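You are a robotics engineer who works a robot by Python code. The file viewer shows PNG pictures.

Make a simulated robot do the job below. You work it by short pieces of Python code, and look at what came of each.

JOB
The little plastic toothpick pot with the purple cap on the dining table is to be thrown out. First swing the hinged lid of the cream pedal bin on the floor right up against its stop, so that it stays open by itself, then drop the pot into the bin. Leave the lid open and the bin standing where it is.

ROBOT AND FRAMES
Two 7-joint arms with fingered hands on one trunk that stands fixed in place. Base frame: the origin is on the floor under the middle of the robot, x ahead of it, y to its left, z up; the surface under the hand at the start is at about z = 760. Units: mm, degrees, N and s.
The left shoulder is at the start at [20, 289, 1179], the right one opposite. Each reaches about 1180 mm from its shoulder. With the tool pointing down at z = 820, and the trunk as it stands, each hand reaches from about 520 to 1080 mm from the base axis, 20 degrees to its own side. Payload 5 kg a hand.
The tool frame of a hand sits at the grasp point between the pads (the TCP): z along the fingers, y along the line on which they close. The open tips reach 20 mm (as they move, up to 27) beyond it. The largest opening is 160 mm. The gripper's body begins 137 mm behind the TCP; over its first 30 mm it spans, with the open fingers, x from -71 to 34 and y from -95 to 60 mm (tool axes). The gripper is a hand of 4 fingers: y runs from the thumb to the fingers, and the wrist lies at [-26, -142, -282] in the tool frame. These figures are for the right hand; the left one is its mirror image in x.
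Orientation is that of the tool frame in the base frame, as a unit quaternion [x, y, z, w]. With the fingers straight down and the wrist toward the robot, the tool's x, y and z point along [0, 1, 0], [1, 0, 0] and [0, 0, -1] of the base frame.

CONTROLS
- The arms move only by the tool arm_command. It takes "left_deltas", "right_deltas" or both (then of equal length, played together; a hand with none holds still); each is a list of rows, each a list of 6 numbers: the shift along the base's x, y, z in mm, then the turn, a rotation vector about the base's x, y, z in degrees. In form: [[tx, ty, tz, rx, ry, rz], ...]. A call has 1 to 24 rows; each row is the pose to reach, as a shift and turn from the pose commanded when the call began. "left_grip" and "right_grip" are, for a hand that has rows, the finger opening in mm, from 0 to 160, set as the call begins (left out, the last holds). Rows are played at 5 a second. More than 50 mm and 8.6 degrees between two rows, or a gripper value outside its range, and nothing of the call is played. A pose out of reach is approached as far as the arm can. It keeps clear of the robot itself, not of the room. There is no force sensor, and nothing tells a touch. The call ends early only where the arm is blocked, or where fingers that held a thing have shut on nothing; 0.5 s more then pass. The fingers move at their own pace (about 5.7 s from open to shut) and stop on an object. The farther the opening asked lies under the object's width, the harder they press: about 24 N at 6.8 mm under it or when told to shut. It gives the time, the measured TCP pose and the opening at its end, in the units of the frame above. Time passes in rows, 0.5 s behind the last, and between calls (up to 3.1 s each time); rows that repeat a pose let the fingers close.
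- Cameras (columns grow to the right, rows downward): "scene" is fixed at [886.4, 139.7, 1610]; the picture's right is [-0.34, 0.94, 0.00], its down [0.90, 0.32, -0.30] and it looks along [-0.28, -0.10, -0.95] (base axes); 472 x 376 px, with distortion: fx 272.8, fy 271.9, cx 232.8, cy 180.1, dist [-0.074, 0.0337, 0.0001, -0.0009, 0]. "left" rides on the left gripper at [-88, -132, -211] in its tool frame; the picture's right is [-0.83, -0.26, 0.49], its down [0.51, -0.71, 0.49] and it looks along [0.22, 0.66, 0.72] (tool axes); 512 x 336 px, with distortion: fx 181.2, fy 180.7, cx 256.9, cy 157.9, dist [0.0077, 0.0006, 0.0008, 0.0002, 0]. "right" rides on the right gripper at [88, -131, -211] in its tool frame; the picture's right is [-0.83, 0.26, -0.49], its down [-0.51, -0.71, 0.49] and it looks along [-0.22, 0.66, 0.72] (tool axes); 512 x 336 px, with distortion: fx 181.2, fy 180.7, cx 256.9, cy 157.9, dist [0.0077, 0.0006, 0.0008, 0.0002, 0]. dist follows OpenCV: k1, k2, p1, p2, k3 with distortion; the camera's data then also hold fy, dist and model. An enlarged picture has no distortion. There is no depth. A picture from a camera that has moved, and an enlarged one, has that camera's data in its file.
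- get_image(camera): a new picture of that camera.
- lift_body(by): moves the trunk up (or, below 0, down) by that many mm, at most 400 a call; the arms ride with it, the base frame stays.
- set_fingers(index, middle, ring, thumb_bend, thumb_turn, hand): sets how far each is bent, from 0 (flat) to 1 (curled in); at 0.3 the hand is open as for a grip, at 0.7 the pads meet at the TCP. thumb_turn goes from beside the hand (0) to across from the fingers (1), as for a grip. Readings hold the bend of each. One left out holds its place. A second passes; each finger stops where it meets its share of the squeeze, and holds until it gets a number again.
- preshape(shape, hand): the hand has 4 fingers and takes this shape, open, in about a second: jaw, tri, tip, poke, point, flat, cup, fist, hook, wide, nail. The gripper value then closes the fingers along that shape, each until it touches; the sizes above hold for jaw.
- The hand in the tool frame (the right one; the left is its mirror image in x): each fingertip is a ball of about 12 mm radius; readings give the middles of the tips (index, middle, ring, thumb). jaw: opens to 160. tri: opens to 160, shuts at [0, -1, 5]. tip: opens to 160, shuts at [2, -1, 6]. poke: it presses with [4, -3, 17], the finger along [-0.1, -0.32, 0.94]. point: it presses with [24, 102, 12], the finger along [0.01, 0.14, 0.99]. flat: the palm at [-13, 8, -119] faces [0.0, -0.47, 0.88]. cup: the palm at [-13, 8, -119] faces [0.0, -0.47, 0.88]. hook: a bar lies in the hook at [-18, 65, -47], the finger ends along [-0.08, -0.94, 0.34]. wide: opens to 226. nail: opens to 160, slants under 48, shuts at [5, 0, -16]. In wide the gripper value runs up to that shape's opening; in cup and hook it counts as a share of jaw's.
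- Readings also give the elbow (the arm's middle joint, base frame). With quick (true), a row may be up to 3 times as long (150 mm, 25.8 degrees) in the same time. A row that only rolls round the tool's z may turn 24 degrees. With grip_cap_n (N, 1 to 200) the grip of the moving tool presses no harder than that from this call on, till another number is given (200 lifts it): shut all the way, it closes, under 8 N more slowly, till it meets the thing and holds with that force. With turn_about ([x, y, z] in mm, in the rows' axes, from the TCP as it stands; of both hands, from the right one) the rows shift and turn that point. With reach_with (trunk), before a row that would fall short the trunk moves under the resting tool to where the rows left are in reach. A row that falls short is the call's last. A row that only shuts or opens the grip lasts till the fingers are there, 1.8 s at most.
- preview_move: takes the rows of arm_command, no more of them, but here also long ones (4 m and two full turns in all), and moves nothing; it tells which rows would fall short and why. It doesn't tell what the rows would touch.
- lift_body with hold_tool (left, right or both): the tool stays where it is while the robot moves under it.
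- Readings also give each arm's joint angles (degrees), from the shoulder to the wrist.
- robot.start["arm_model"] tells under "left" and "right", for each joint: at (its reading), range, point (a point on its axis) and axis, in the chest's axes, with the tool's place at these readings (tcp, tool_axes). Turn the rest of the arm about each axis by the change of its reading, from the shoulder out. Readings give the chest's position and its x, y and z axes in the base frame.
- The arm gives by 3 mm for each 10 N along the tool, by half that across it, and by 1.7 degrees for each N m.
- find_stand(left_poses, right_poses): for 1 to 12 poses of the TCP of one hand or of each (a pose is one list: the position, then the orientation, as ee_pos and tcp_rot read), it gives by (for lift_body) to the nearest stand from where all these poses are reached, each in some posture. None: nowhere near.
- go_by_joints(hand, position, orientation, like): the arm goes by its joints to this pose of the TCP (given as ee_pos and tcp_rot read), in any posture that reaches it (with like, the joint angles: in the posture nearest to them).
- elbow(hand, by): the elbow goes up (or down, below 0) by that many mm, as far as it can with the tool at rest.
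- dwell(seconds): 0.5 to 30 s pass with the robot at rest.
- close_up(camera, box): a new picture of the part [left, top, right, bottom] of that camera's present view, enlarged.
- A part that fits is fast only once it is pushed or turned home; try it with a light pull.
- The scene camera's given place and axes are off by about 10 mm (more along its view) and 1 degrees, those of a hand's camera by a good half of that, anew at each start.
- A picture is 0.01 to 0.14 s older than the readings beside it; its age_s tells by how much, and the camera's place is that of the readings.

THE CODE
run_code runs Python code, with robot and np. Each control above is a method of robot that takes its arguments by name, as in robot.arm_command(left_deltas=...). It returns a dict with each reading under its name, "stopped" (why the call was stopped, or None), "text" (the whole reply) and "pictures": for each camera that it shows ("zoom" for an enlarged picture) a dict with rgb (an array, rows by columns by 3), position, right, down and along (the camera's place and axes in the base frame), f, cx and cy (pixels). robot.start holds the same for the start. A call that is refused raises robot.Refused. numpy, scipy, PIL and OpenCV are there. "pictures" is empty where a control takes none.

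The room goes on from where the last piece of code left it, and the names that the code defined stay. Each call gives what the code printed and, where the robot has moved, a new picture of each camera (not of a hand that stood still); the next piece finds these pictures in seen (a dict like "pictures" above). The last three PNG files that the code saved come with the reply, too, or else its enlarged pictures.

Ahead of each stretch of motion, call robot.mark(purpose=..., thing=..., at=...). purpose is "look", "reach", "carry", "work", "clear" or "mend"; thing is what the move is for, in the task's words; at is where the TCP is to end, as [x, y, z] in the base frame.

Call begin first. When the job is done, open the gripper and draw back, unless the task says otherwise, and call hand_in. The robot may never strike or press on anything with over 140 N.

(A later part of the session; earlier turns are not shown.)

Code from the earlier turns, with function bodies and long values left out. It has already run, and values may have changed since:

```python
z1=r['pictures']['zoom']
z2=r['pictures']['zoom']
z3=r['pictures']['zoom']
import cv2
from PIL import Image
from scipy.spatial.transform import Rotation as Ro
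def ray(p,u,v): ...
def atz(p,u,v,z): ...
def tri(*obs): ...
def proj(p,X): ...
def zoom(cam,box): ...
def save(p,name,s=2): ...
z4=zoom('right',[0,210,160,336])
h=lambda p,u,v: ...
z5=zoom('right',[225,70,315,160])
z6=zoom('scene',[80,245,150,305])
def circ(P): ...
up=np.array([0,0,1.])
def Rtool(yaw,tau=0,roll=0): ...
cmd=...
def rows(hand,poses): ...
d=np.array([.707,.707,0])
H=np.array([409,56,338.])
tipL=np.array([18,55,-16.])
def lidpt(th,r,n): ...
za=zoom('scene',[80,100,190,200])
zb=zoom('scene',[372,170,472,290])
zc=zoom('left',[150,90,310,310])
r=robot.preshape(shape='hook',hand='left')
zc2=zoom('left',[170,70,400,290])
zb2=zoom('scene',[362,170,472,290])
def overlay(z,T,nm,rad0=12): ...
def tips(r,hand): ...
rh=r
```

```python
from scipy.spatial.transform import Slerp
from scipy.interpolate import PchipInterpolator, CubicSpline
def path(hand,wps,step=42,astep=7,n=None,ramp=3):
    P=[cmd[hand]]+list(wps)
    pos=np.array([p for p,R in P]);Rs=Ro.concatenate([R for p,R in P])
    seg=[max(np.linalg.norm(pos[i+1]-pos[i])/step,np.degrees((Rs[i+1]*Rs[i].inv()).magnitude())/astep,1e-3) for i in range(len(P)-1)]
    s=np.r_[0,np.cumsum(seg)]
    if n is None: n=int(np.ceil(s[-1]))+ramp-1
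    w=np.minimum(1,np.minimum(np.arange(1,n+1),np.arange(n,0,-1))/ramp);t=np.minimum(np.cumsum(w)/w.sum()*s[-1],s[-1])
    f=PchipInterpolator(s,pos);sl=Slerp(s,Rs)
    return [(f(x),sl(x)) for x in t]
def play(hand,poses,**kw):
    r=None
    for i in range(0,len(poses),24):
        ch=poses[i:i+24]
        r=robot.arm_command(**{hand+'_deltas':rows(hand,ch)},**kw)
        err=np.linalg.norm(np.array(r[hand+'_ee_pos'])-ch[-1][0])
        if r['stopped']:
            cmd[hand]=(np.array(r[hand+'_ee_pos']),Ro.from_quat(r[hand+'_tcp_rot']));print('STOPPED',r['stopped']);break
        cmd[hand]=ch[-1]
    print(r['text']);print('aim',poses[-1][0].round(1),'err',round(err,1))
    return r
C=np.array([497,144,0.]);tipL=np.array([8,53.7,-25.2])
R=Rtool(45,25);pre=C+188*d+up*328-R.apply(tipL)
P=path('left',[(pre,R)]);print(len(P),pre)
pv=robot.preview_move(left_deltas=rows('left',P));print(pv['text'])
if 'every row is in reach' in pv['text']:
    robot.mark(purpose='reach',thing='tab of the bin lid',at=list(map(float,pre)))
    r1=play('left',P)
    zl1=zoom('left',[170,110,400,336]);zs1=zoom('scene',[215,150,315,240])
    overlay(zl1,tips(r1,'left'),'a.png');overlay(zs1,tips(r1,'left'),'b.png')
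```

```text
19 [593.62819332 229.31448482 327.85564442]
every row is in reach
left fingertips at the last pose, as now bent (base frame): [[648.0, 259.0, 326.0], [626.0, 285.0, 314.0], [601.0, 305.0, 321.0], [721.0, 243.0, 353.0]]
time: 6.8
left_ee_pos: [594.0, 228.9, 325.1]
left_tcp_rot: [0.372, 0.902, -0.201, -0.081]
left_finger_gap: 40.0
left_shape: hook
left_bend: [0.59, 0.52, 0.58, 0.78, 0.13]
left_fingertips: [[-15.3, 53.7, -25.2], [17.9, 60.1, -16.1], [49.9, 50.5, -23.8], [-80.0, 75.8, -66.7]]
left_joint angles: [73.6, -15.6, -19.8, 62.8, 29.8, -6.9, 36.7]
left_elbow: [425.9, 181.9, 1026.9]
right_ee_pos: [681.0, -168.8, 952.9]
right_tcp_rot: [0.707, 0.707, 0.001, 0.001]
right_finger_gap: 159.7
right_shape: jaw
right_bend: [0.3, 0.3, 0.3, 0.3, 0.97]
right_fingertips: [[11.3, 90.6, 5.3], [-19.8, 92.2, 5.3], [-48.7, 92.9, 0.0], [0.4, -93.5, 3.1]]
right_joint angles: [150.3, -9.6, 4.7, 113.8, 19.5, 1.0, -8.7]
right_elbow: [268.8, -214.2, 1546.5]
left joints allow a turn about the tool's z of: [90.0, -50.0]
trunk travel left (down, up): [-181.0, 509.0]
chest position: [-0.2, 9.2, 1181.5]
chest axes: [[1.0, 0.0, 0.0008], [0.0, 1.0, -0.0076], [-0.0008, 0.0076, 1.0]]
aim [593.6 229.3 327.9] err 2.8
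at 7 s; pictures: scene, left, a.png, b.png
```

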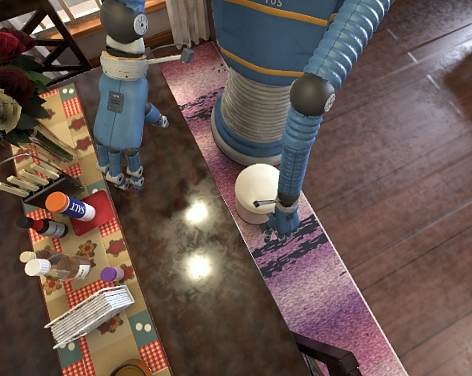

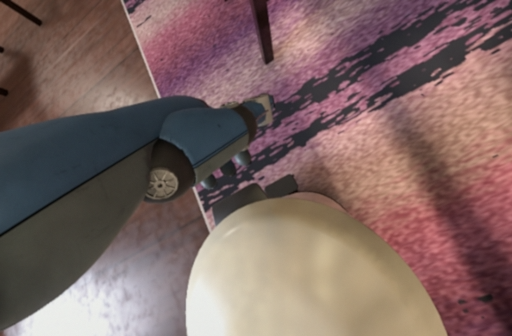

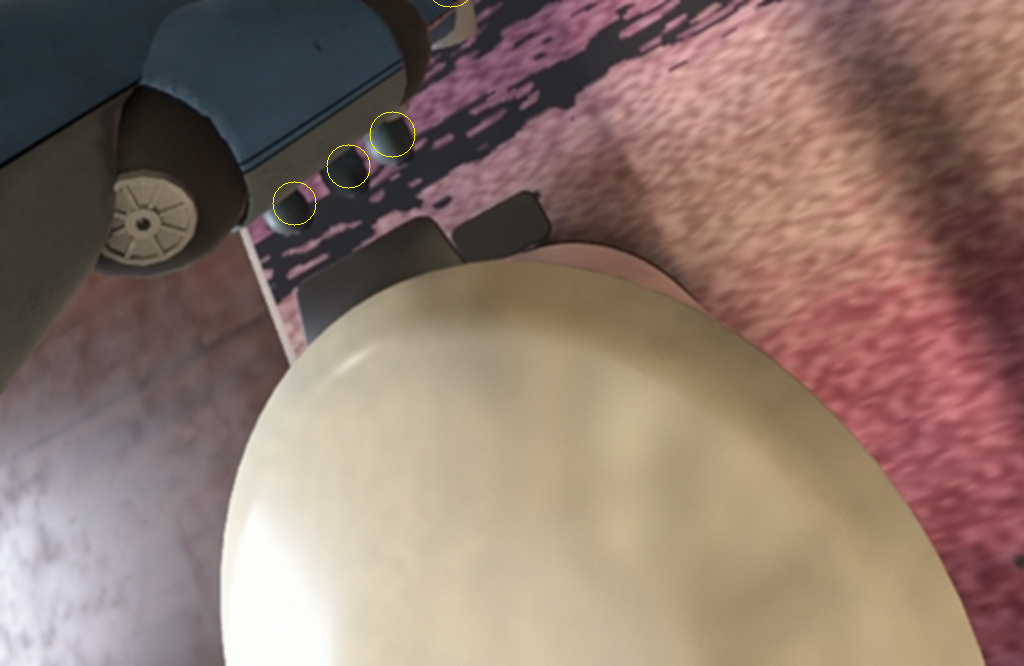

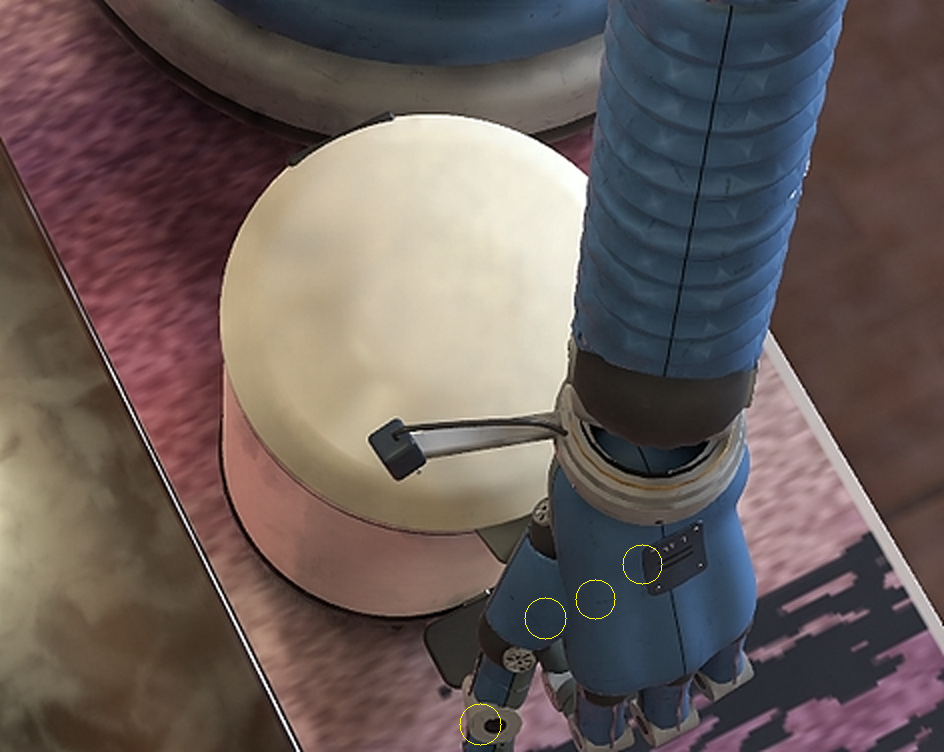

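```python
from scipy.optimize import least_squares
def corr(p,x):
    M=np.c_[p['right'],p['down'],p['along']];M2=M@Ro.from_rotvec(x[3:],degrees=True).as_matrix()
    q=dict(p);q['position']=np.array(p['position'])+M@x[:3];q['right'],q['down'],q['along']=M2.T;return q
ci={'s':0,'l':1,'r':2}
F={'tab-':[('s',z1,503,566),('l',z3,444,165),('r',z4,388,52),('l',zl1,430,212)],
'tab+':[('s',z1,610,514),('l',z3,433,268),('r',z4,212,96),('l',zl1,296,285)],
'root-':[('s',z1,476,531),('l',z3,495,173),('l',zl1,465,262)],
'root+':[('s',z1,596,473),('l',z3,481,291),('l',zl1,305,345)],
'hinge-':[('s',z1,288,165),('r',z4,428,548)],'hinge+':[('s',z1,393,113),('r',z4,220,647)],
'pedal':[('s',z1,495,632),('l',z3,380,266),('l',zl1,502,227)],
'spot':[('s',z1,588,686),('l',z3,291,291)],
'cap':[('s',z6,381,369),('r',z5,516,376)],
'dot1':[('s',z2,728,643),('r',z5,241,185)],'dot2':[('s',z2,688,639),('r',z5,289,208)],
'hb1':[('s',z2,634,457),('r',z5,384,398)],'hb2':[('s',z2,669,528),('r',z5,327,311)],
'ht1':[('s',z2,527,477),('r',z5,557,163)],'ht2':[('s',z2,270,648),('r',z5,768,151)],'ht3':[('s',z2,307,743),('r',z5,705,68)]}
TR=tips(robot.start,'right');TL=tips(robot.start,'left');TH=tips(rh,'left');T1=tips(r1,'left')
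K=[(TR[3],'s',za,697,187),(TR[0],'s',za,504,645),(TR[1],'s',za,425,620),(TL[3],'s',zb,472,143),(TL[0],'s',zb,383,580),(TL[1],'s',zb,455,607),(TH[3],'s',zb2,310,480),
(TH[0],'l',zc2,388,264),(TH[1],'l',zc2,342,292),(TH[2],'l',zc2,289,327),(TL[0],'l',zc,560,192),(TL[1],'l',zc,519,217),(TR[0],'r',z5,472,595)]
def ba():
    names=list(F);X0=[tri(*[h(*o[1:]) for o in F[n]])[0] for n in names]
    def res(v):
        x=v[:18].reshape(3,6);X=v[18:].reshape(-1,3);o=[x[0]/[8,8,14,.8,.8,.8],x[1]/[4,4,6,.5,.5,.5],x[2]/[4,4,6,.5,.5,.5]]
        for n,Xi in zip(names,X):
            for c,p,u,w in F[n]:
                sig=(0.0012 if c=='s' else 0.002)*p['f']*(3 if n.startswith('root') else 1)
                o.append((proj(corr(p,x[ci[c]]),Xi)[0]-h(p,u,w)[1:])/sig)
            if n=='spot': o.append([(Xi[2]-5)/6])
            if n.startswith('dot'): o.append([(Xi[2]-760)/8])
        for Xi,c,p,u,w in K:
            o.append((proj(corr(p,x[ci[c]]),Xi)[0]-h(p,u,w)[1:])/(2.5*p['f']/((Xi-p['position'])@p['along'])))
        return np.concatenate(o)
    s=least_squares(res,np.r_[np.zeros(18),np.ravel(X0)],loss='soft_l1')
    x=s.x[:18].reshape(3,6);X=dict(zip(names,s.x[18:].reshape(-1,3)));print(x.round(2),s.cost,np.abs(s.fun).max())
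    for n in names:print(n,X[n].round(1))
    return x,X
cx,X=ba()
print(tri(h(z3,444,165),h(zl1,430,212)),tri(h(z3,433,268),h(zl1,296,285)))
zt=(X['tab-'][2]+X['tab+'][2])/2
for z,c,uvs in [(z1,0,[(220,320),(437,114),(655,320),(437,531),(285,470),(590,170),(590,475)]),(z3,1,[(478,245),(680,98),(900,160),(560,435),(990,625),(800,588),(520,143)]),(z4,2,[(624,245),(440,90),(200,142),(0,288),(100,662),(450,535),(570,400)]),(zl1,1,[(220,580),(305,345),(500,260),(700,308),(880,465),(980,655)])]:
    print(circ(np.array([atz(*h(corr(z,cx[c]),u,v),zt+2) for u,v in uvs])))
print('foot',circ(np.array([atz(*h(corr(z1,cx[0]),u,v),15) for u,v in [(219,450),(240,528),(310,597),(400,617),(500,585),(530,555)]])))
print(T1)
```

```text
[[ 1.22 -7.24  1.37  0.35 -0.06  0.77]
 [-0.41 -3.28  3.48 -0.09  0.2  -0.35]
 [ 4.88  0.73 -7.85 -0.2  -0.13  0.32]] 11.93665471514093 2.295915826071907
tab- [621.3 219.5 356.7]
tab+ [573.4 266.9 361. ]
root- [607.1 198.7 358.8]
root+ [553.3 252.8 364.4]
hinge- [435.1  31.9 362.9]
hinge+ [387.9  79.1 369.5]
pedal [603.1 248.4  45. ]
spot [610.5 324.    4.9]
cap [1016.7 -184.2  832.2]
dot1 [1119.8  -38.3  762. ]
dot2 [1126.2  -64.   762.1]
hb1 [1036.7 -146.3  765.5]
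hb2 [1069.2 -104.2  765. ]
ht1 [1038.5 -148.1  912.2]
ht2 [1160.4 -239.   913.2]
ht3 [1193.  -197.   912.9]
(array([618.2, 222.4, 347.4]), [1.2, 1.2]) (array([568.7, 271.1, 355.9]), [0.8, 0.8])
(array([494.65462006, 141.5903857 ]), np.float64(126.04760702017946))
(array([496.2660797 , 142.51028266]), np.float64(124.94330582153944))
(array([495.42489226, 141.55154337]), np.float64(124.81387588143099))
(array([493.28561583, 140.56753926]), np.float64(127.84118227338848))
foot (array([492.13674863, 140.31628847]), np.float64(125.58762892260928))
[[646.64357355 260.22812353 325.25112828]
 [624.47549267 284.96881926 314.18387187]
 [597.90446709 303.67603183 325.11414165]
 [718.97735262 241.403811   353.71548606]]
at 7 s; pictures: none, as the robot has not moved
```

```python
C=np.array([495,141.5,0.]);H=C-122*d+360*up
def lidpose(th,r):
    R=Rtool(45,25+20*th/100);return (lidpt(th,r,-17)-R.apply(tipL),R)
R=Rtool(45,25)
P=[(C+dd*d+zz*up-R.apply(tipL),R) for dd,zz in [(183,328),(169,329),(155,330),(145,332),(141,337),(140,345)]]
P+=[lidpose(th,r) for th,r in [(3,261),(6.5,259.5),(11,257),(16,255),(22,254),(29,254),(36,254),(43,254),(50,254),(57,254),(64,254),(70,254),(75,254),(78,254)]]
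pv=robot.preview_move(left_deltas=rows('left',P));print(pv['text'])
if 'every row is in reach' in pv['text']:
    robot.mark(purpose='work',thing='hinged lid of the pedal bin',at=list(map(float,P[-1][0])))
    r2=play('left',P)
    zl2=zoom('left',[150,110,450,336]);zs2=zoom('scene',[205,130,315,240]);zr2=zoom('right',[0,190,190,336])
    overlay(zl2,tips(r2,'left'),'a.png');save(zs2,'b.png');save(zr2,'c.png')
```

```text
every row is in reach
left fingertips at the last pose, as now bent (base frame): [[476.0, 87.0, 603.0], [451.0, 109.0, 592.0], [427.0, 130.0, 604.0], [552.0, 71.0, 620.0]]
time: 12.2
left_ee_pos: [424.0, 57.1, 617.8]
left_tcp_rot: [0.36, 0.866, -0.319, -0.134]
left_finger_gap: 39.7
left_shape: hook
left_bend: [0.59, 0.52, 0.58, 0.78, 0.13]
left_fingertips: [[-13.4, 53.8, -25.7], [17.9, 60.1, -16.1], [50.0, 50.3, -24.7], [-80.0, 75.8, -66.7]]
left_joint angles: [115.9, -18.4, 9.3, 112.4, 30.1, -4.6, 35.2]
left_elbow: [415.8, 147.5, 1332.8]
right_ee_pos: [680.8, -169.1, 953.1]
right_tcp_rot: [0.708, 0.707, 0.001, 0.001]
right_finger_gap: 159.7
right_shape: jaw
right_bend: [0.3, 0.3, 0.3, 0.3, 0.97]
right_fingertips: [[11.3, 90.6, 5.3], [-19.8, 92.2, 5.3], [-48.7, 92.9, 0.0], [0.4, -93.5, 3.1]]
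right_joint angles: [150.3, -9.7, 4.6, 113.7, 19.5, 0.9, -8.6]
right_elbow: [267.8, -211.3, 1544.6]
left joints allow a turn about the tool's z of: [260.0, -10.0]
trunk travel left (down, up): [-181.0, 509.0]
chest position: [-1.2, 8.7, 1182.7]
chest axes: [[1.0, 0.0, 0.0013], [0.0, 1.0, -0.007], [-0.0013, 0.007, 1.0]]
aim [423.1  58.3 620.7] err 3.3
at 12 s; pictures: scene, left, a.png, b.png, c.png
```

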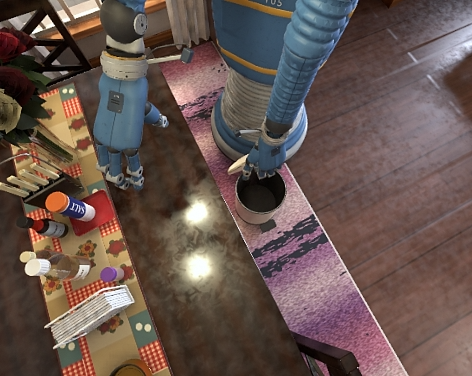

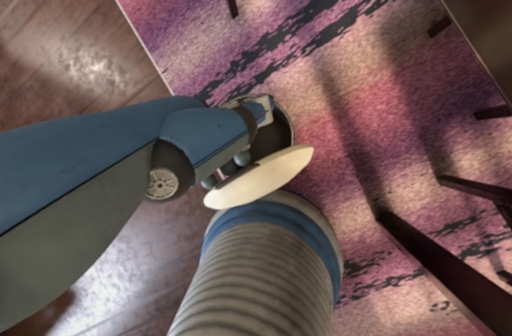

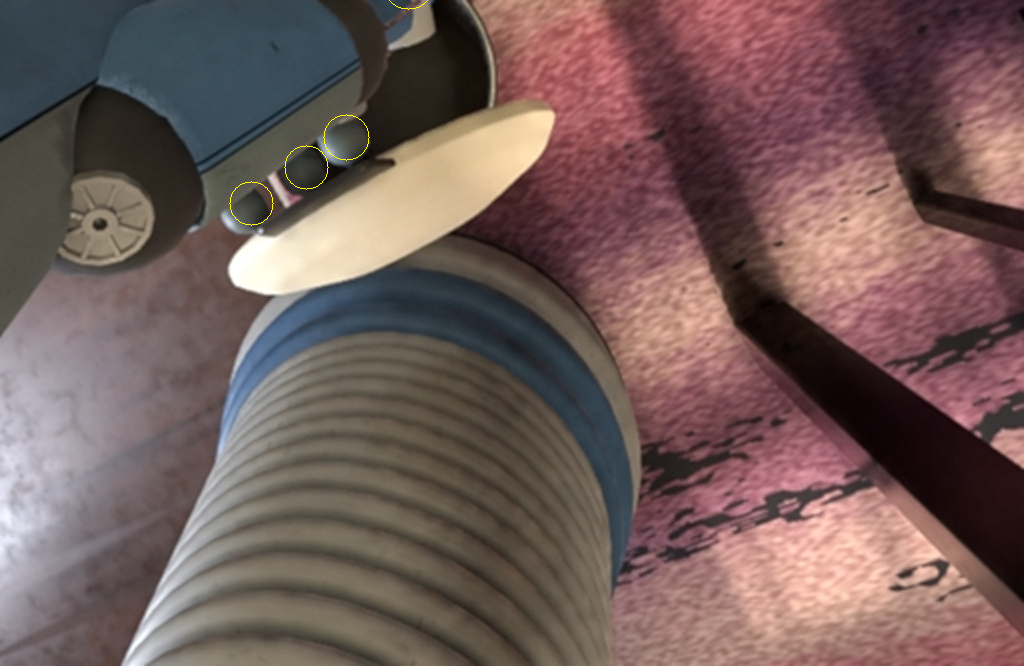

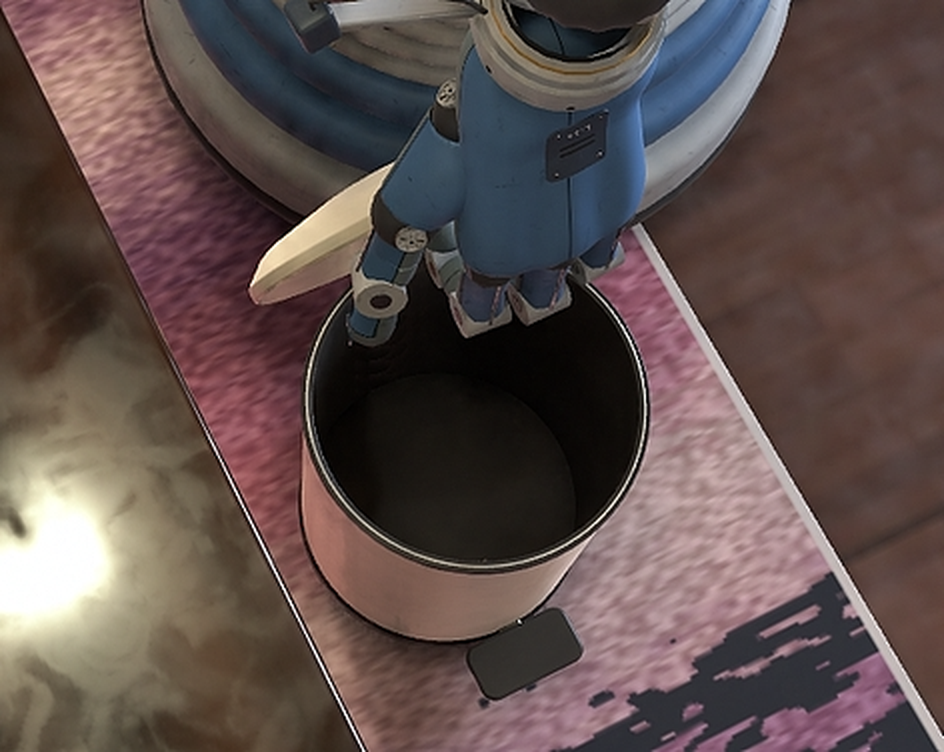

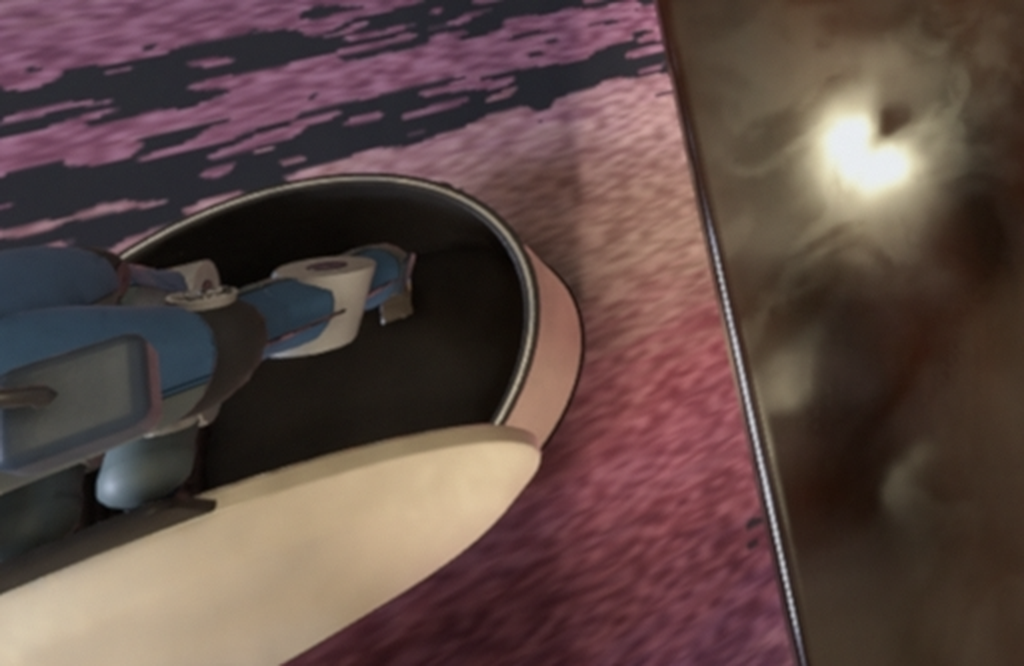

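```python
P=[lidpose(th,254) for th in (81,85,89,92,94,95)]
pv=robot.preview_move(left_deltas=rows('left',P));print(pv['text'])
if 'every row is in reach' in pv['text']:
    robot.mark(purpose='work',thing='hinged lid of the pedal bin',at=list(map(float,P[-1][0])))
    r3=play('left',P)
    zl3=zoom('left',[150,110,450,336]);zs3=zoom('scene',[205,130,315,240]);zr3=zoom('right',[0,190,190,336])
    overlay(zl3,tips(r3,'left'),'a.png');save(zs3,'b.png');save(zr3,'c.png')
```

```text
every row is in reach
left fingertips at the last pose, as now bent (base frame): [[422.0, 35.0, 613.0], [398.0, 56.0, 601.0], [374.0, 77.0, 615.0], [500.0, 19.0, 627.0]]
time: 13.8
left_ee_pos: [374.4, 5.0, 631.7]
left_tcp_rot: [0.356, 0.858, -0.343, -0.142]
left_finger_gap: 39.7
left_shape: hook
left_bend: [0.59, 0.52, 0.58, 0.78, 0.13]
left_fingertips: [[-13.4, 53.8, -25.7], [17.8, 61.6, -17.6], [50.0, 50.3, -24.7], [-80.0, 75.8, -66.7]]
left_joint angles: [117.7, -20.5, 15.2, 116.1, 32.5, -2.8, 37.5]
left_elbow: [402.9, 125.5, 1341.0]
right_ee_pos: [681.0, -168.7, 953.0]
right_tcp_rot: [0.707, 0.707, 0.0, 0.002]
right_finger_gap: 159.7
right_shape: jaw
right_bend: [0.3, 0.3, 0.3, 0.3, 0.97]
right_fingertips: [[11.3, 90.6, 5.3], [-19.8, 92.2, 5.3], [-48.7, 92.9, 0.0], [0.4, -93.5, 3.1]]
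right_joint angles: [150.2, -9.7, 4.6, 113.7, 19.5, 0.9, -8.6]
right_elbow: [268.2, -210.2, 1543.1]
left joints allow a turn about the tool's z of: [270.0, 0.0]
trunk travel left (down, up): [-181.0, 509.0]
chest position: [-1.2, 8.8, 1182.7]
chest axes: [[1.0, 0.0002, 0.0013], [-0.0002, 1.0, -0.0071], [-0.0013, 0.0071, 1.0]]
aim [371.    6.2 633.7] err 4.1
at 14 s; pictures: scene, left, a.png, b.png, c.png
```

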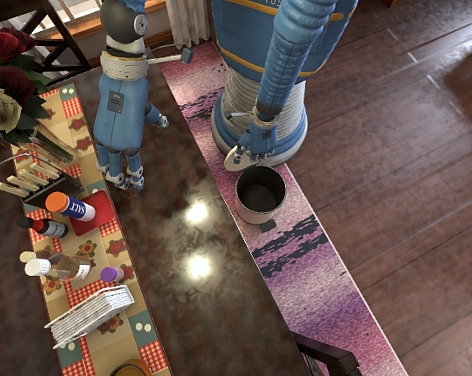

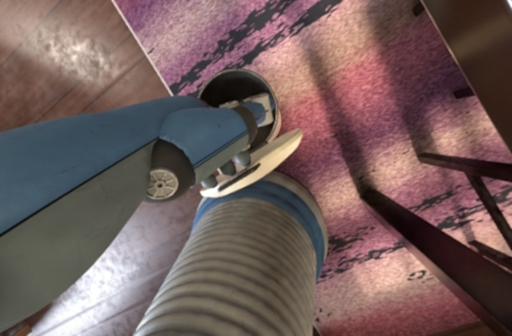

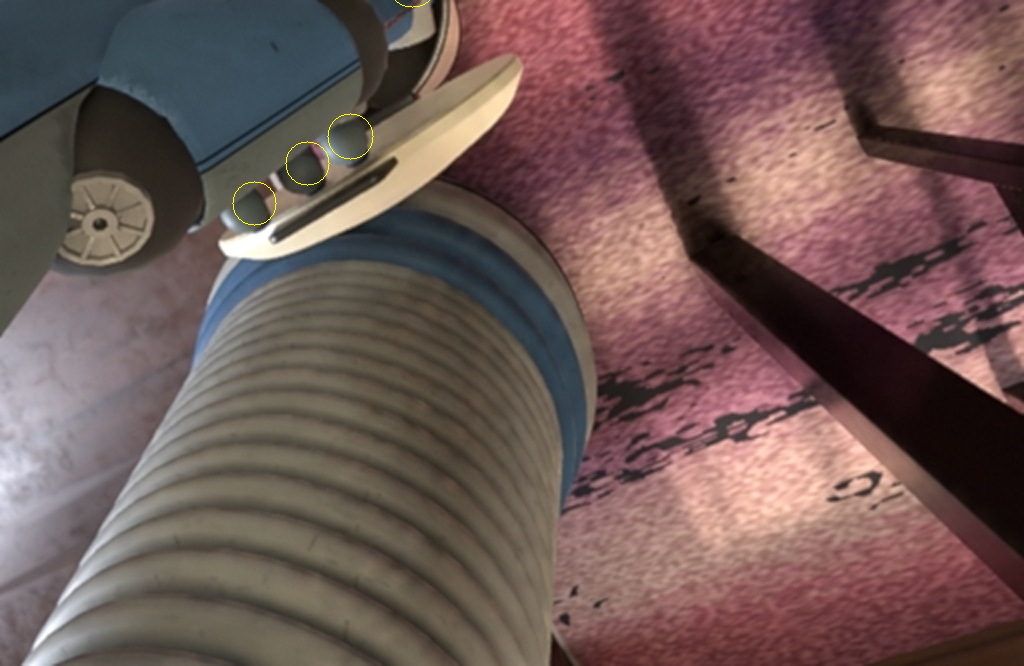

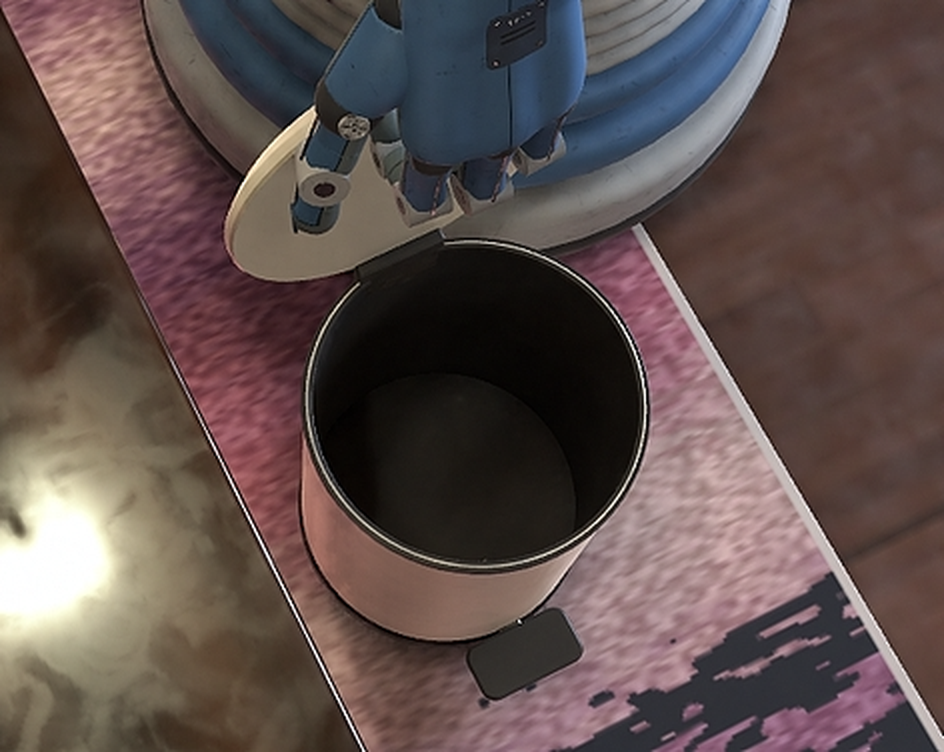

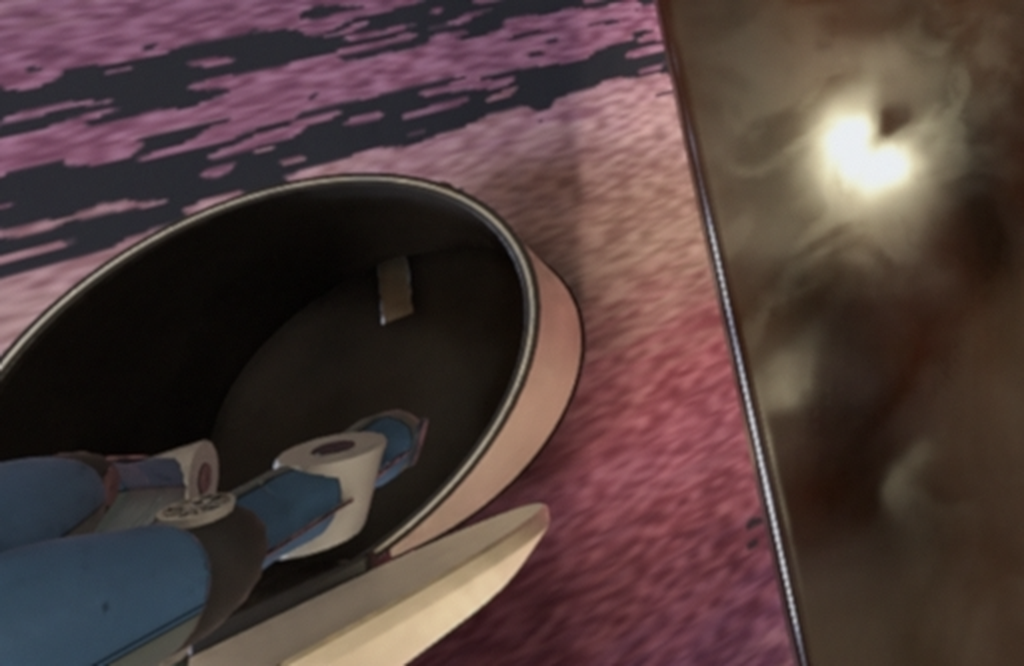

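```python
zl4=zoom('left',[150,110,450,336]);zs4=zoom('scene',[205,130,315,240]);zl5=zoom('left',[190,120,320,210])
overlay(zl4,tips(r3,'left'),'a.png');save(zs4,'b.png');save(zl5,'c.png')
lat=np.array([-.707,.707,0])
def onlat(p,u,v,l):
    o,dd=ray(p,u,v);Xp=o+dd*(l-(o-H)@lat)/(dd@lat);q=Xp-H;return Xp.round(1),round(np.hypot(q@d,q[2]),1),round(np.degrees(np.arctan2(q[2],q@d)),1)
lm=(X['tab-']-H)@lat;lp=(X['tab+']-H)@lat
print(onlat(*h(corr(zl3,cx[1]),384,172),lm),onlat(*h(corr(zl3,cx[1]),272,240),lp))
print(onlat(*h(corr(zl2,cx[1]),372,160),lm),onlat(*h(corr(zl2,cx[1]),260,231),lp))
```

```text
(array([415.6,  13.8, 621.1]), np.float64(262.2), np.float64(95.3)) (array([367.4,  61. , 623.5]), np.float64(264.7), np.float64(95.5))
(array([471.9,  70.1, 616.6]), np.float64(262.5), np.float64(77.9)) (array([423. , 116.6, 617.7]), np.float64(263.2), np.float64(78.3))
at 14 s; pictures: a.png, b.png, c.png
```

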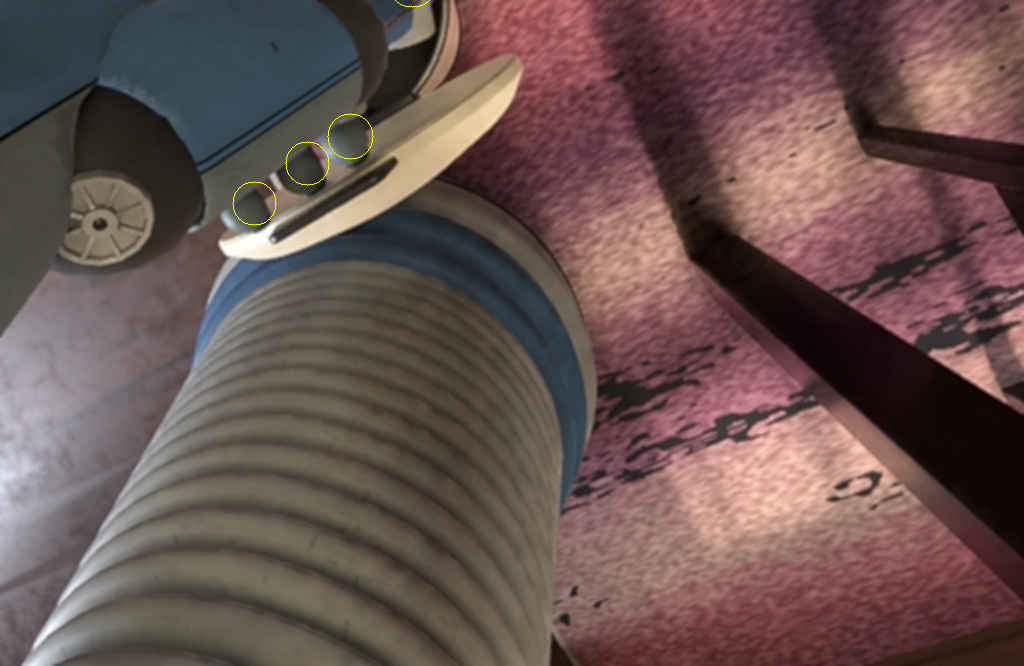

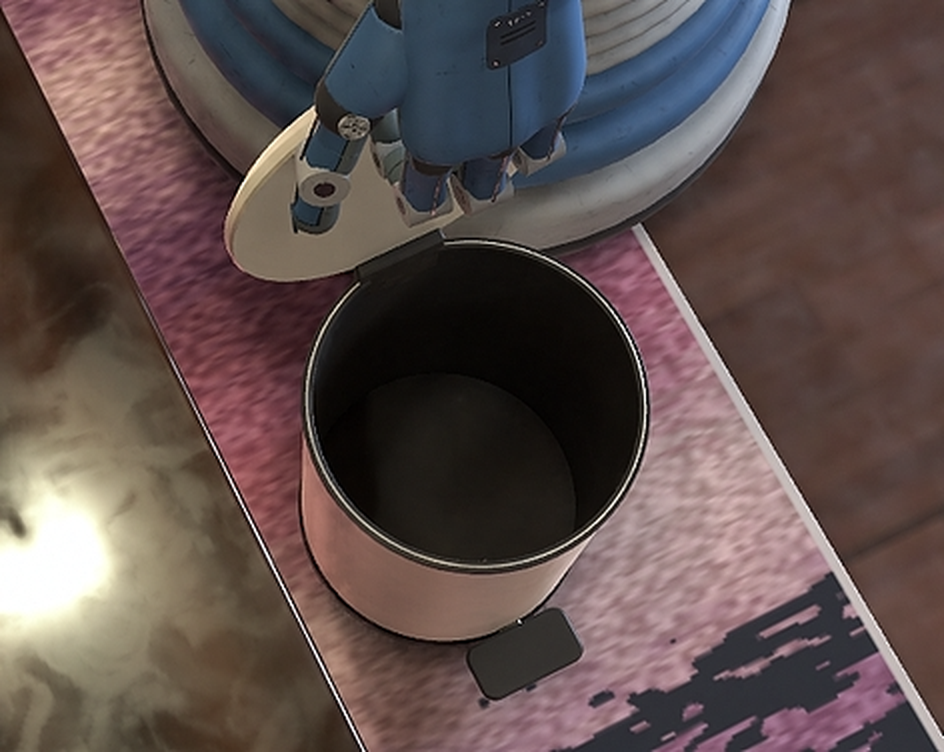

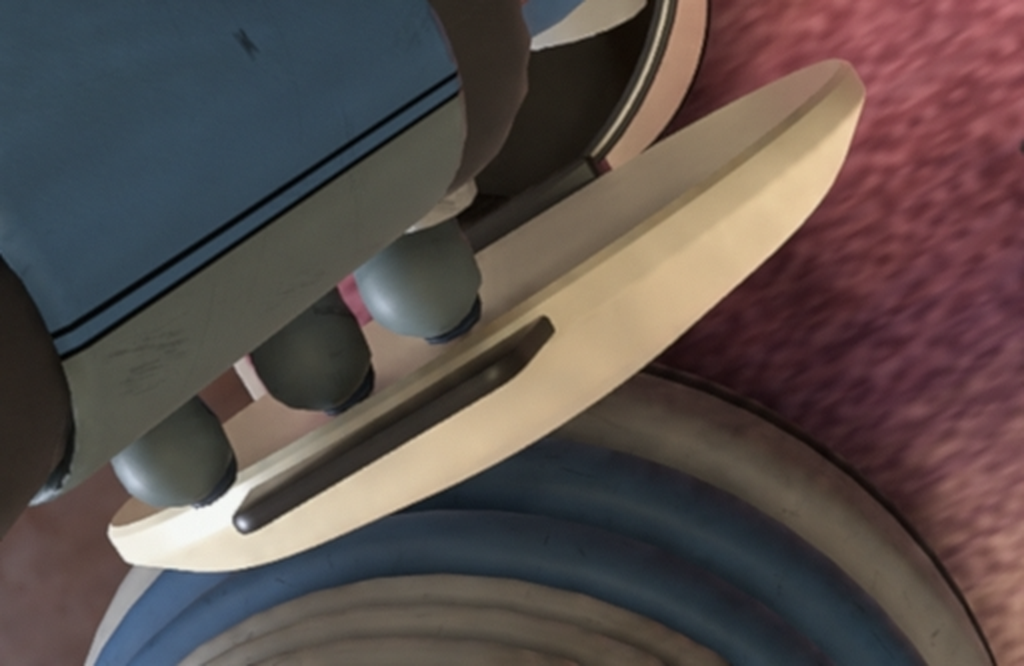

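```python
def shift(a,b,box):
    x0,y0,x1,y1=box
    A=cv2.cvtColor(a['rgb'],cv2.COLOR_RGB2GRAY)[y0:y1,x0:x1].astype(np.float32);B=cv2.cvtColor(b['rgb'],cv2.COLOR_RGB2GRAY)[y0:y1,x0:x1].astype(np.float32)
    W=np.eye(2,3,dtype=np.float32)
    try: cc,W=cv2.findTransformECC(A,B,W,cv2.MOTION_TRANSLATION);return W[:,2].round(2),round(cc,3)
    except Exception as e: return 'fail'
print('rim 78->95',shift(zs2,zs4,(145,200,330,295)),'pedal',shift(zs2,zs4,(228,298,296,352)))
P=[lidpose(th,254) for th in (96,97,98)]
robot.mark(purpose='work',thing='hinged lid of the pedal bin',at=list(map(float,P[-1][0])))
r4=play('left',P)
zs5=zoom('scene',[205,130,315,240]);zl6=zoom('left',[190,120,320,210])
print('rim',shift(zs2,zs5,(145,200,330,295)),'pedal',shift(zs2,zs5,(228,298,296,352)))
save(zs5,'b.png');save(zl6,'c.png')
```

```text
rim 78->95 (array([-0.04, -0.02], dtype=float32), 0.998) pedal (array([-0.04,  0.01], dtype=float32), 1.0)
time: 14.8
left_ee_pos: [364.7, -3.3, 631.5]
left_tcp_rot: [0.356, 0.856, -0.346, -0.143]
left_finger_gap: 39.7
left_shape: hook
left_bend: [0.59, 0.51, 0.58, 0.78, 0.13]
left_fingertips: [[-13.4, 53.8, -25.7], [18.2, 61.0, -15.0], [50.0, 50.3, -24.7], [-80.0, 75.8, -66.7]]
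left_joint angles: [117.7, -20.8, 16.3, 116.7, 32.9, -2.0, 37.8]
left_elbow: [402.5, 121.6, 1342.1]
right_ee_pos: [680.7, -169.1, 953.1]
right_tcp_rot: [0.708, 0.707, 0.001, 0.001]
right_finger_gap: 159.7
right_shape: jaw
right_bend: [0.3, 0.3, 0.3, 0.3, 0.97]
right_fingertips: [[11.3, 90.6, 5.3], [-19.8, 92.2, 5.3], [-48.7, 92.9, 0.0], [0.4, -93.5, 3.1]]
right_joint angles: [150.2, -9.7, 4.6, 113.7, 19.5, 0.9, -8.6]
right_elbow: [268.2, -210.2, 1543.1]
left joints allow a turn about the tool's z of: [90.0, 0.0]
trunk travel left (down, up): [-181.0, 509.0]
chest position: [-1.3, 8.6, 1182.7]
chest axes: [[1.0, 0.0, 0.0014], [0.0, 1.0, -0.007], [-0.0014, 0.007, 1.0]]
aim [361.8  -3.  633.7] err 3.7
rim (array([-2.12, -5.98], dtype=float32), 0.983) pedal (array([ 0.39, -1.13], dtype=float32), 0.973)
at 15 s; pictures: scene, left, b.png, c.png
```

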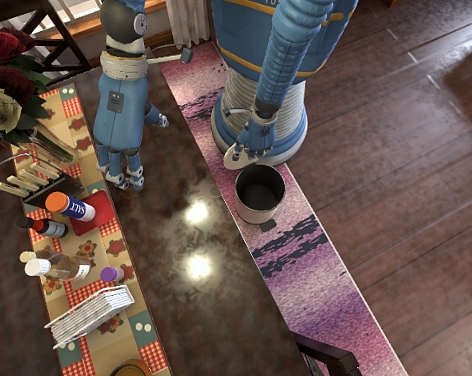

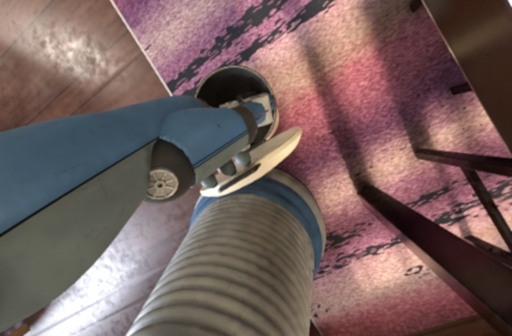

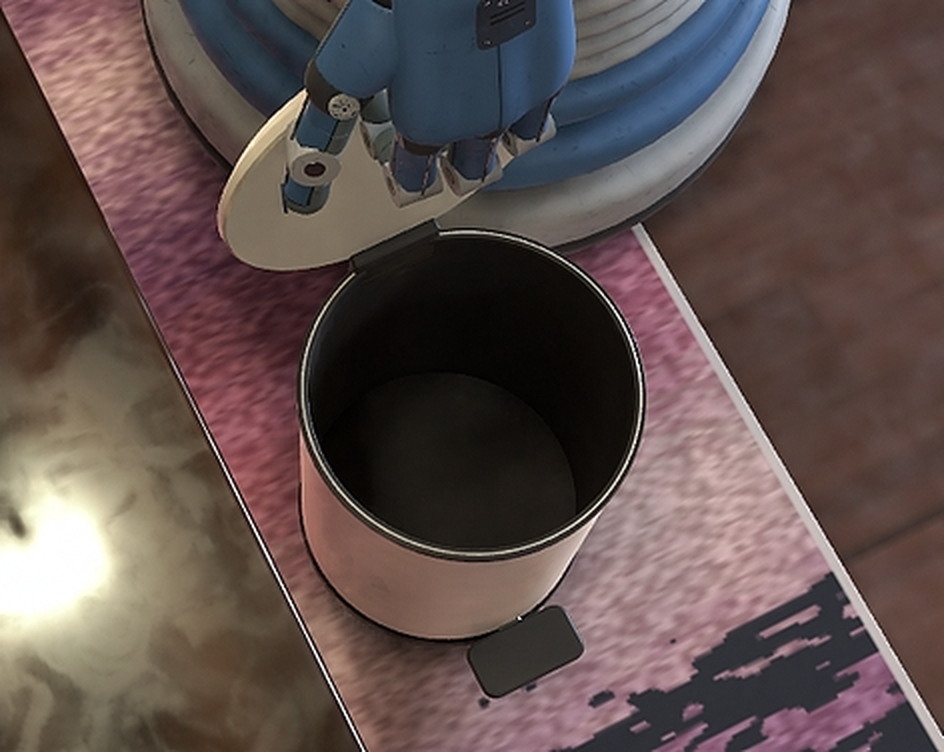

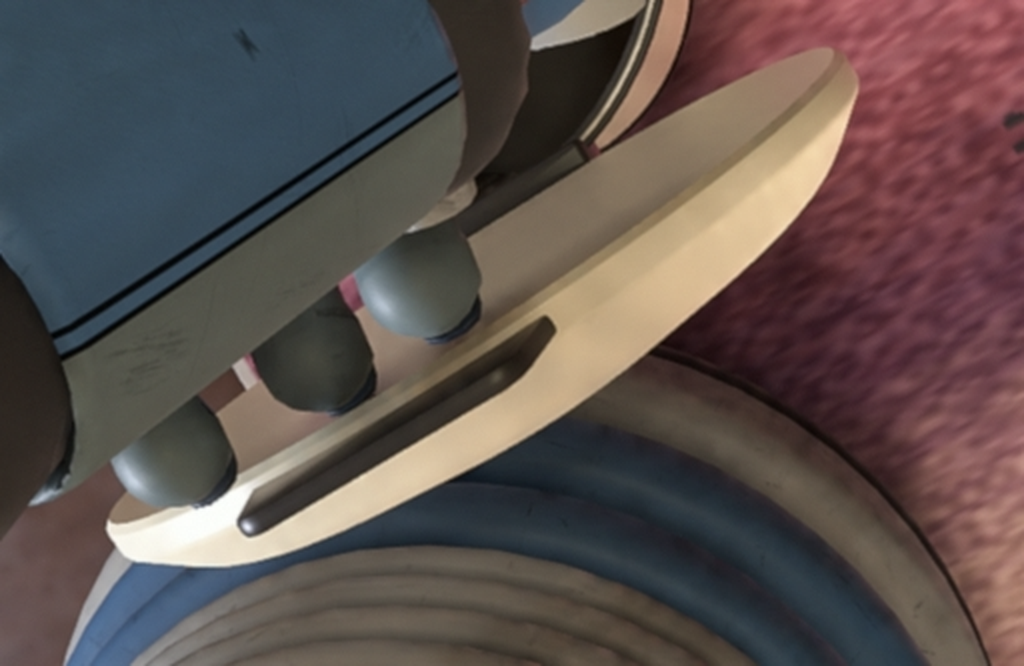

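```python
p0,R0=cmd['left']
P=[(p0+d*s,R0) for s in (3,6,9,12,15,21,35)]
keep=cmd['left'];cmd['left']=P[-1]
end=np.array([560,460,780.])
P+=path('left',[(p0+d*110+up*20,R0),(end,Rtool(30,30))],step=42);cmd['left']=keep
print(len(P))
pv=robot.preview_move(left_deltas=rows('left',P));print(pv['text'])
if 'every row is in reach' in pv['text']:
    robot.mark(purpose='clear',thing='hinged lid of the pedal bin',at=list(map(float,end)))
    r5=play('left',P)
    zs6=zoom('scene',[205,130,315,240])
    print('rim',shift(zs2,zs6,(145,200,330,295)),'pedal',shift(zs2,zs6,(228,298,296,352)),'lid',shift(zs4,zs6,(105,85,142,148)))
    save(zs6,'b.png')
```

```text
21
every row is in reach
left fingertips at the last pose, as now bent (base frame): [[620.0, 476.0, 773.0], [605.0, 504.0, 761.0], [584.0, 529.0, 775.0], [687.0, 439.0, 798.0]]
time: 19.6
left_ee_pos: [561.8, 457.1, 777.1]
left_tcp_rot: [0.481, 0.837, -0.226, -0.127]
left_finger_gap: 39.7
left_shape: hook
left_bend: [0.59, 0.52, 0.58, 0.78, 0.13]
left_fingertips: [[-13.4, 53.8, -25.7], [18.2, 60.6, -15.4], [50.0, 50.3, -24.7], [-80.0, 75.8, -66.7]]
left_joint angles: [132.0, 12.0, -15.2, 104.2, 5.4, -19.9, 6.5]
left_elbow: [367.4, 389.6, 1448.3]
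right_ee_pos: [681.0, -169.1, 952.8]
right_tcp_rot: [0.708, 0.707, 0.001, 0.001]
right_finger_gap: 159.7
right_shape: jaw
right_bend: [0.3, 0.3, 0.3, 0.3, 0.97]
right_fingertips: [[11.3, 90.6, 5.3], [-19.8, 92.2, 5.3], [-48.7, 92.9, 0.0], [0.4, -93.5, 3.1]]
right_joint angles: [150.1, -9.2, 4.6, 113.7, 19.3, 1.1, -8.8]
right_elbow: [268.7, -217.3, 1542.0]
left joints allow a turn about the tool's z of: [140.0, -130.0]
trunk travel left (down, up): [-181.0, 509.0]
chest position: [-1.7, 11.2, 1182.5]
chest axes: [[1.0, 0.0, 0.0013], [0.0, 1.0, -0.0091], [-0.0013, 0.0091, 1.0]]
aim [560. 460. 780.] err 4.5
rim (array([ 0.12, -0.1 ], dtype=float32), 0.997) pedal (array([ 0.25, -0.18], dtype=float32), 0.99) lid (array([0.13, 0.06], dtype=float32), 0.997)
at 20 s; pictures: scene, left, b.png
```

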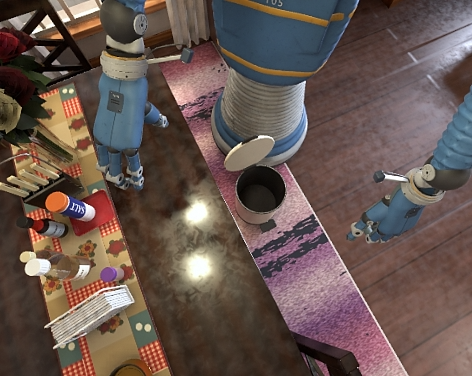

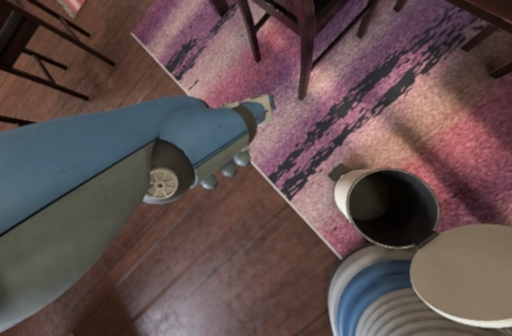

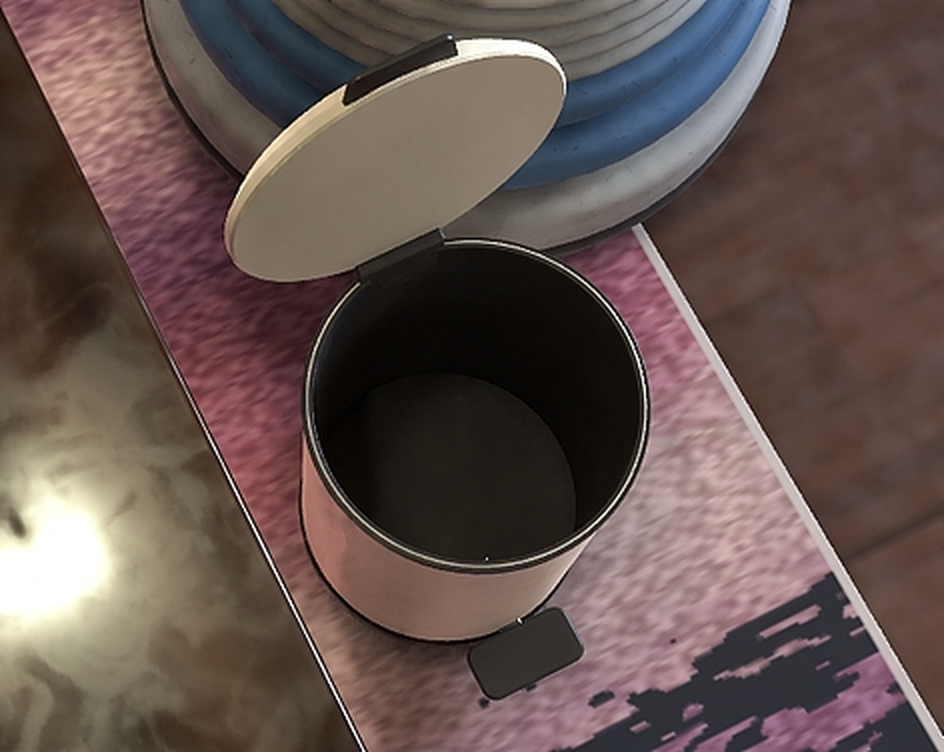

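```python
def totool(p,hand,r):
    R=Ro.from_quat(r[hand+'_tcp_rot']).inv();m=np.array([-1 if hand=='left' else 1,1,1]);q=dict(p)
    q['position']=R.apply(np.array(p['position'])-r[hand+'_ee_pos'])*m
    for k in('right','down','along'):q[k]=R.apply(np.array(p[k]))*m
    return q
A=totool(corr(za,cx[0]),'right',robot.start);B=totool(corr(zb,cx[0]),'left',robot.start)
for n,a,b in [('iMCP',(490,393),(580,406)),('iPIP',(520,543),(445,497)),('iDIP',(533,613),(386,541)),('mPIP',(369,594),(547,620)),('mDIP',(417,639),(465,625)),('rPIP',(279,523),(668,622)),('tIP',(702,174),(485,123)),('tMCP',(670,135),(546,117)),('mMCP',(320,365),(738,482)),('rMCP',(215,300),(872,495))]:
    print(n,tri(h(A,*a),h(B,*b)))
Z2=corr(z2,cx[0]);Z6=corr(z6,cx[0])
for zz in (960,990,1020,1050): print('vin cap',atz(*h(Z2,218,385),zz))
print('vin base',circ(np.array([atz(*h(Z2,u,v),765) for u,v in [(440,327),(470,339),(483,368),(472,405),(440,431)]])))
print('pot base',circ(np.array([atz(*h(Z6,u,v),763) for u,v in [(530,280),(572,300),(590,345),(575,398),(530,436)]])))
print('cap',circ(np.array([atz(*h(Z6,u,v),831) for u,v in [(402,276),(335,300),(294,380),(320,440),(372,462),(440,425),(472,350)]])))
print('salt',atz(*h(Z2,465,143),765),atz(*h(Z2,323,97),920),atz(*h(Z2,323,97),940))
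print('oil cap',atz(*h(Z2,185,337),950),'sauce',atz(*h(Z2,350,220),762))
zv=zoom('scene',[10,230,130,320]);save(zv,'a.png')
```

```text
iMCP (array([  42.6,   50.7, -145.6]), [0.3, 0.3])
iPIP (array([ 36.1,  72.6, -73.5]), [0.4, 0.4])
iDIP (array([ 35. ,  86.1, -40.5]), [0.2, 0.2])
mPIP (array([  5.1, 103.9, -83.9]), [1.2, 1.2])
mDIP (array([ -1. , 104.3, -31.2]), [0.9, 0.9])
rPIP (array([-26.9,  93.5, -91.2]), [1.4, 1.4])
tIP (array([ 20.4, -82.3, -35.9]), [0.8, 0.8])
tMCP (array([ 24. , -71.9, -78.4]), [0.2, 0.2])
mMCP (array([ -15.2,   53.7, -130.4]), [1.0, 1.0])
rMCP (array([ -51.3,   45.7, -133.8]), [1.3, 1.3])
vin cap [1041.20026254 -307.30256984  960.        ]
vin cap [1033.7286342  -286.76078881  990.        ]
vin cap [1026.25700585 -266.21900777 1020.        ]
vin cap [1018.7853775  -245.67722674 1050.        ]
vin base (array([1037.78032172, -301.73657175]), np.float64(35.416644003348566))
pot base (array([1016.0370888, -182.6631241]), np.float64(18.816695002818204))
cap (array([1016.37484702, -184.3008553 ]), np.float64(19.797842439036305))
salt [ 881.78611163 -360.60504116  765.        ] [ 884.51802309 -365.48927366  920.        ] [ 884.36121599 -350.90317492  940.        ]
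oil cap [1027.89584697 -345.13514575  950.        ] sauce [ 959.74787068 -414.22279898  762.        ]
at 20 s; pictures: a.png
```

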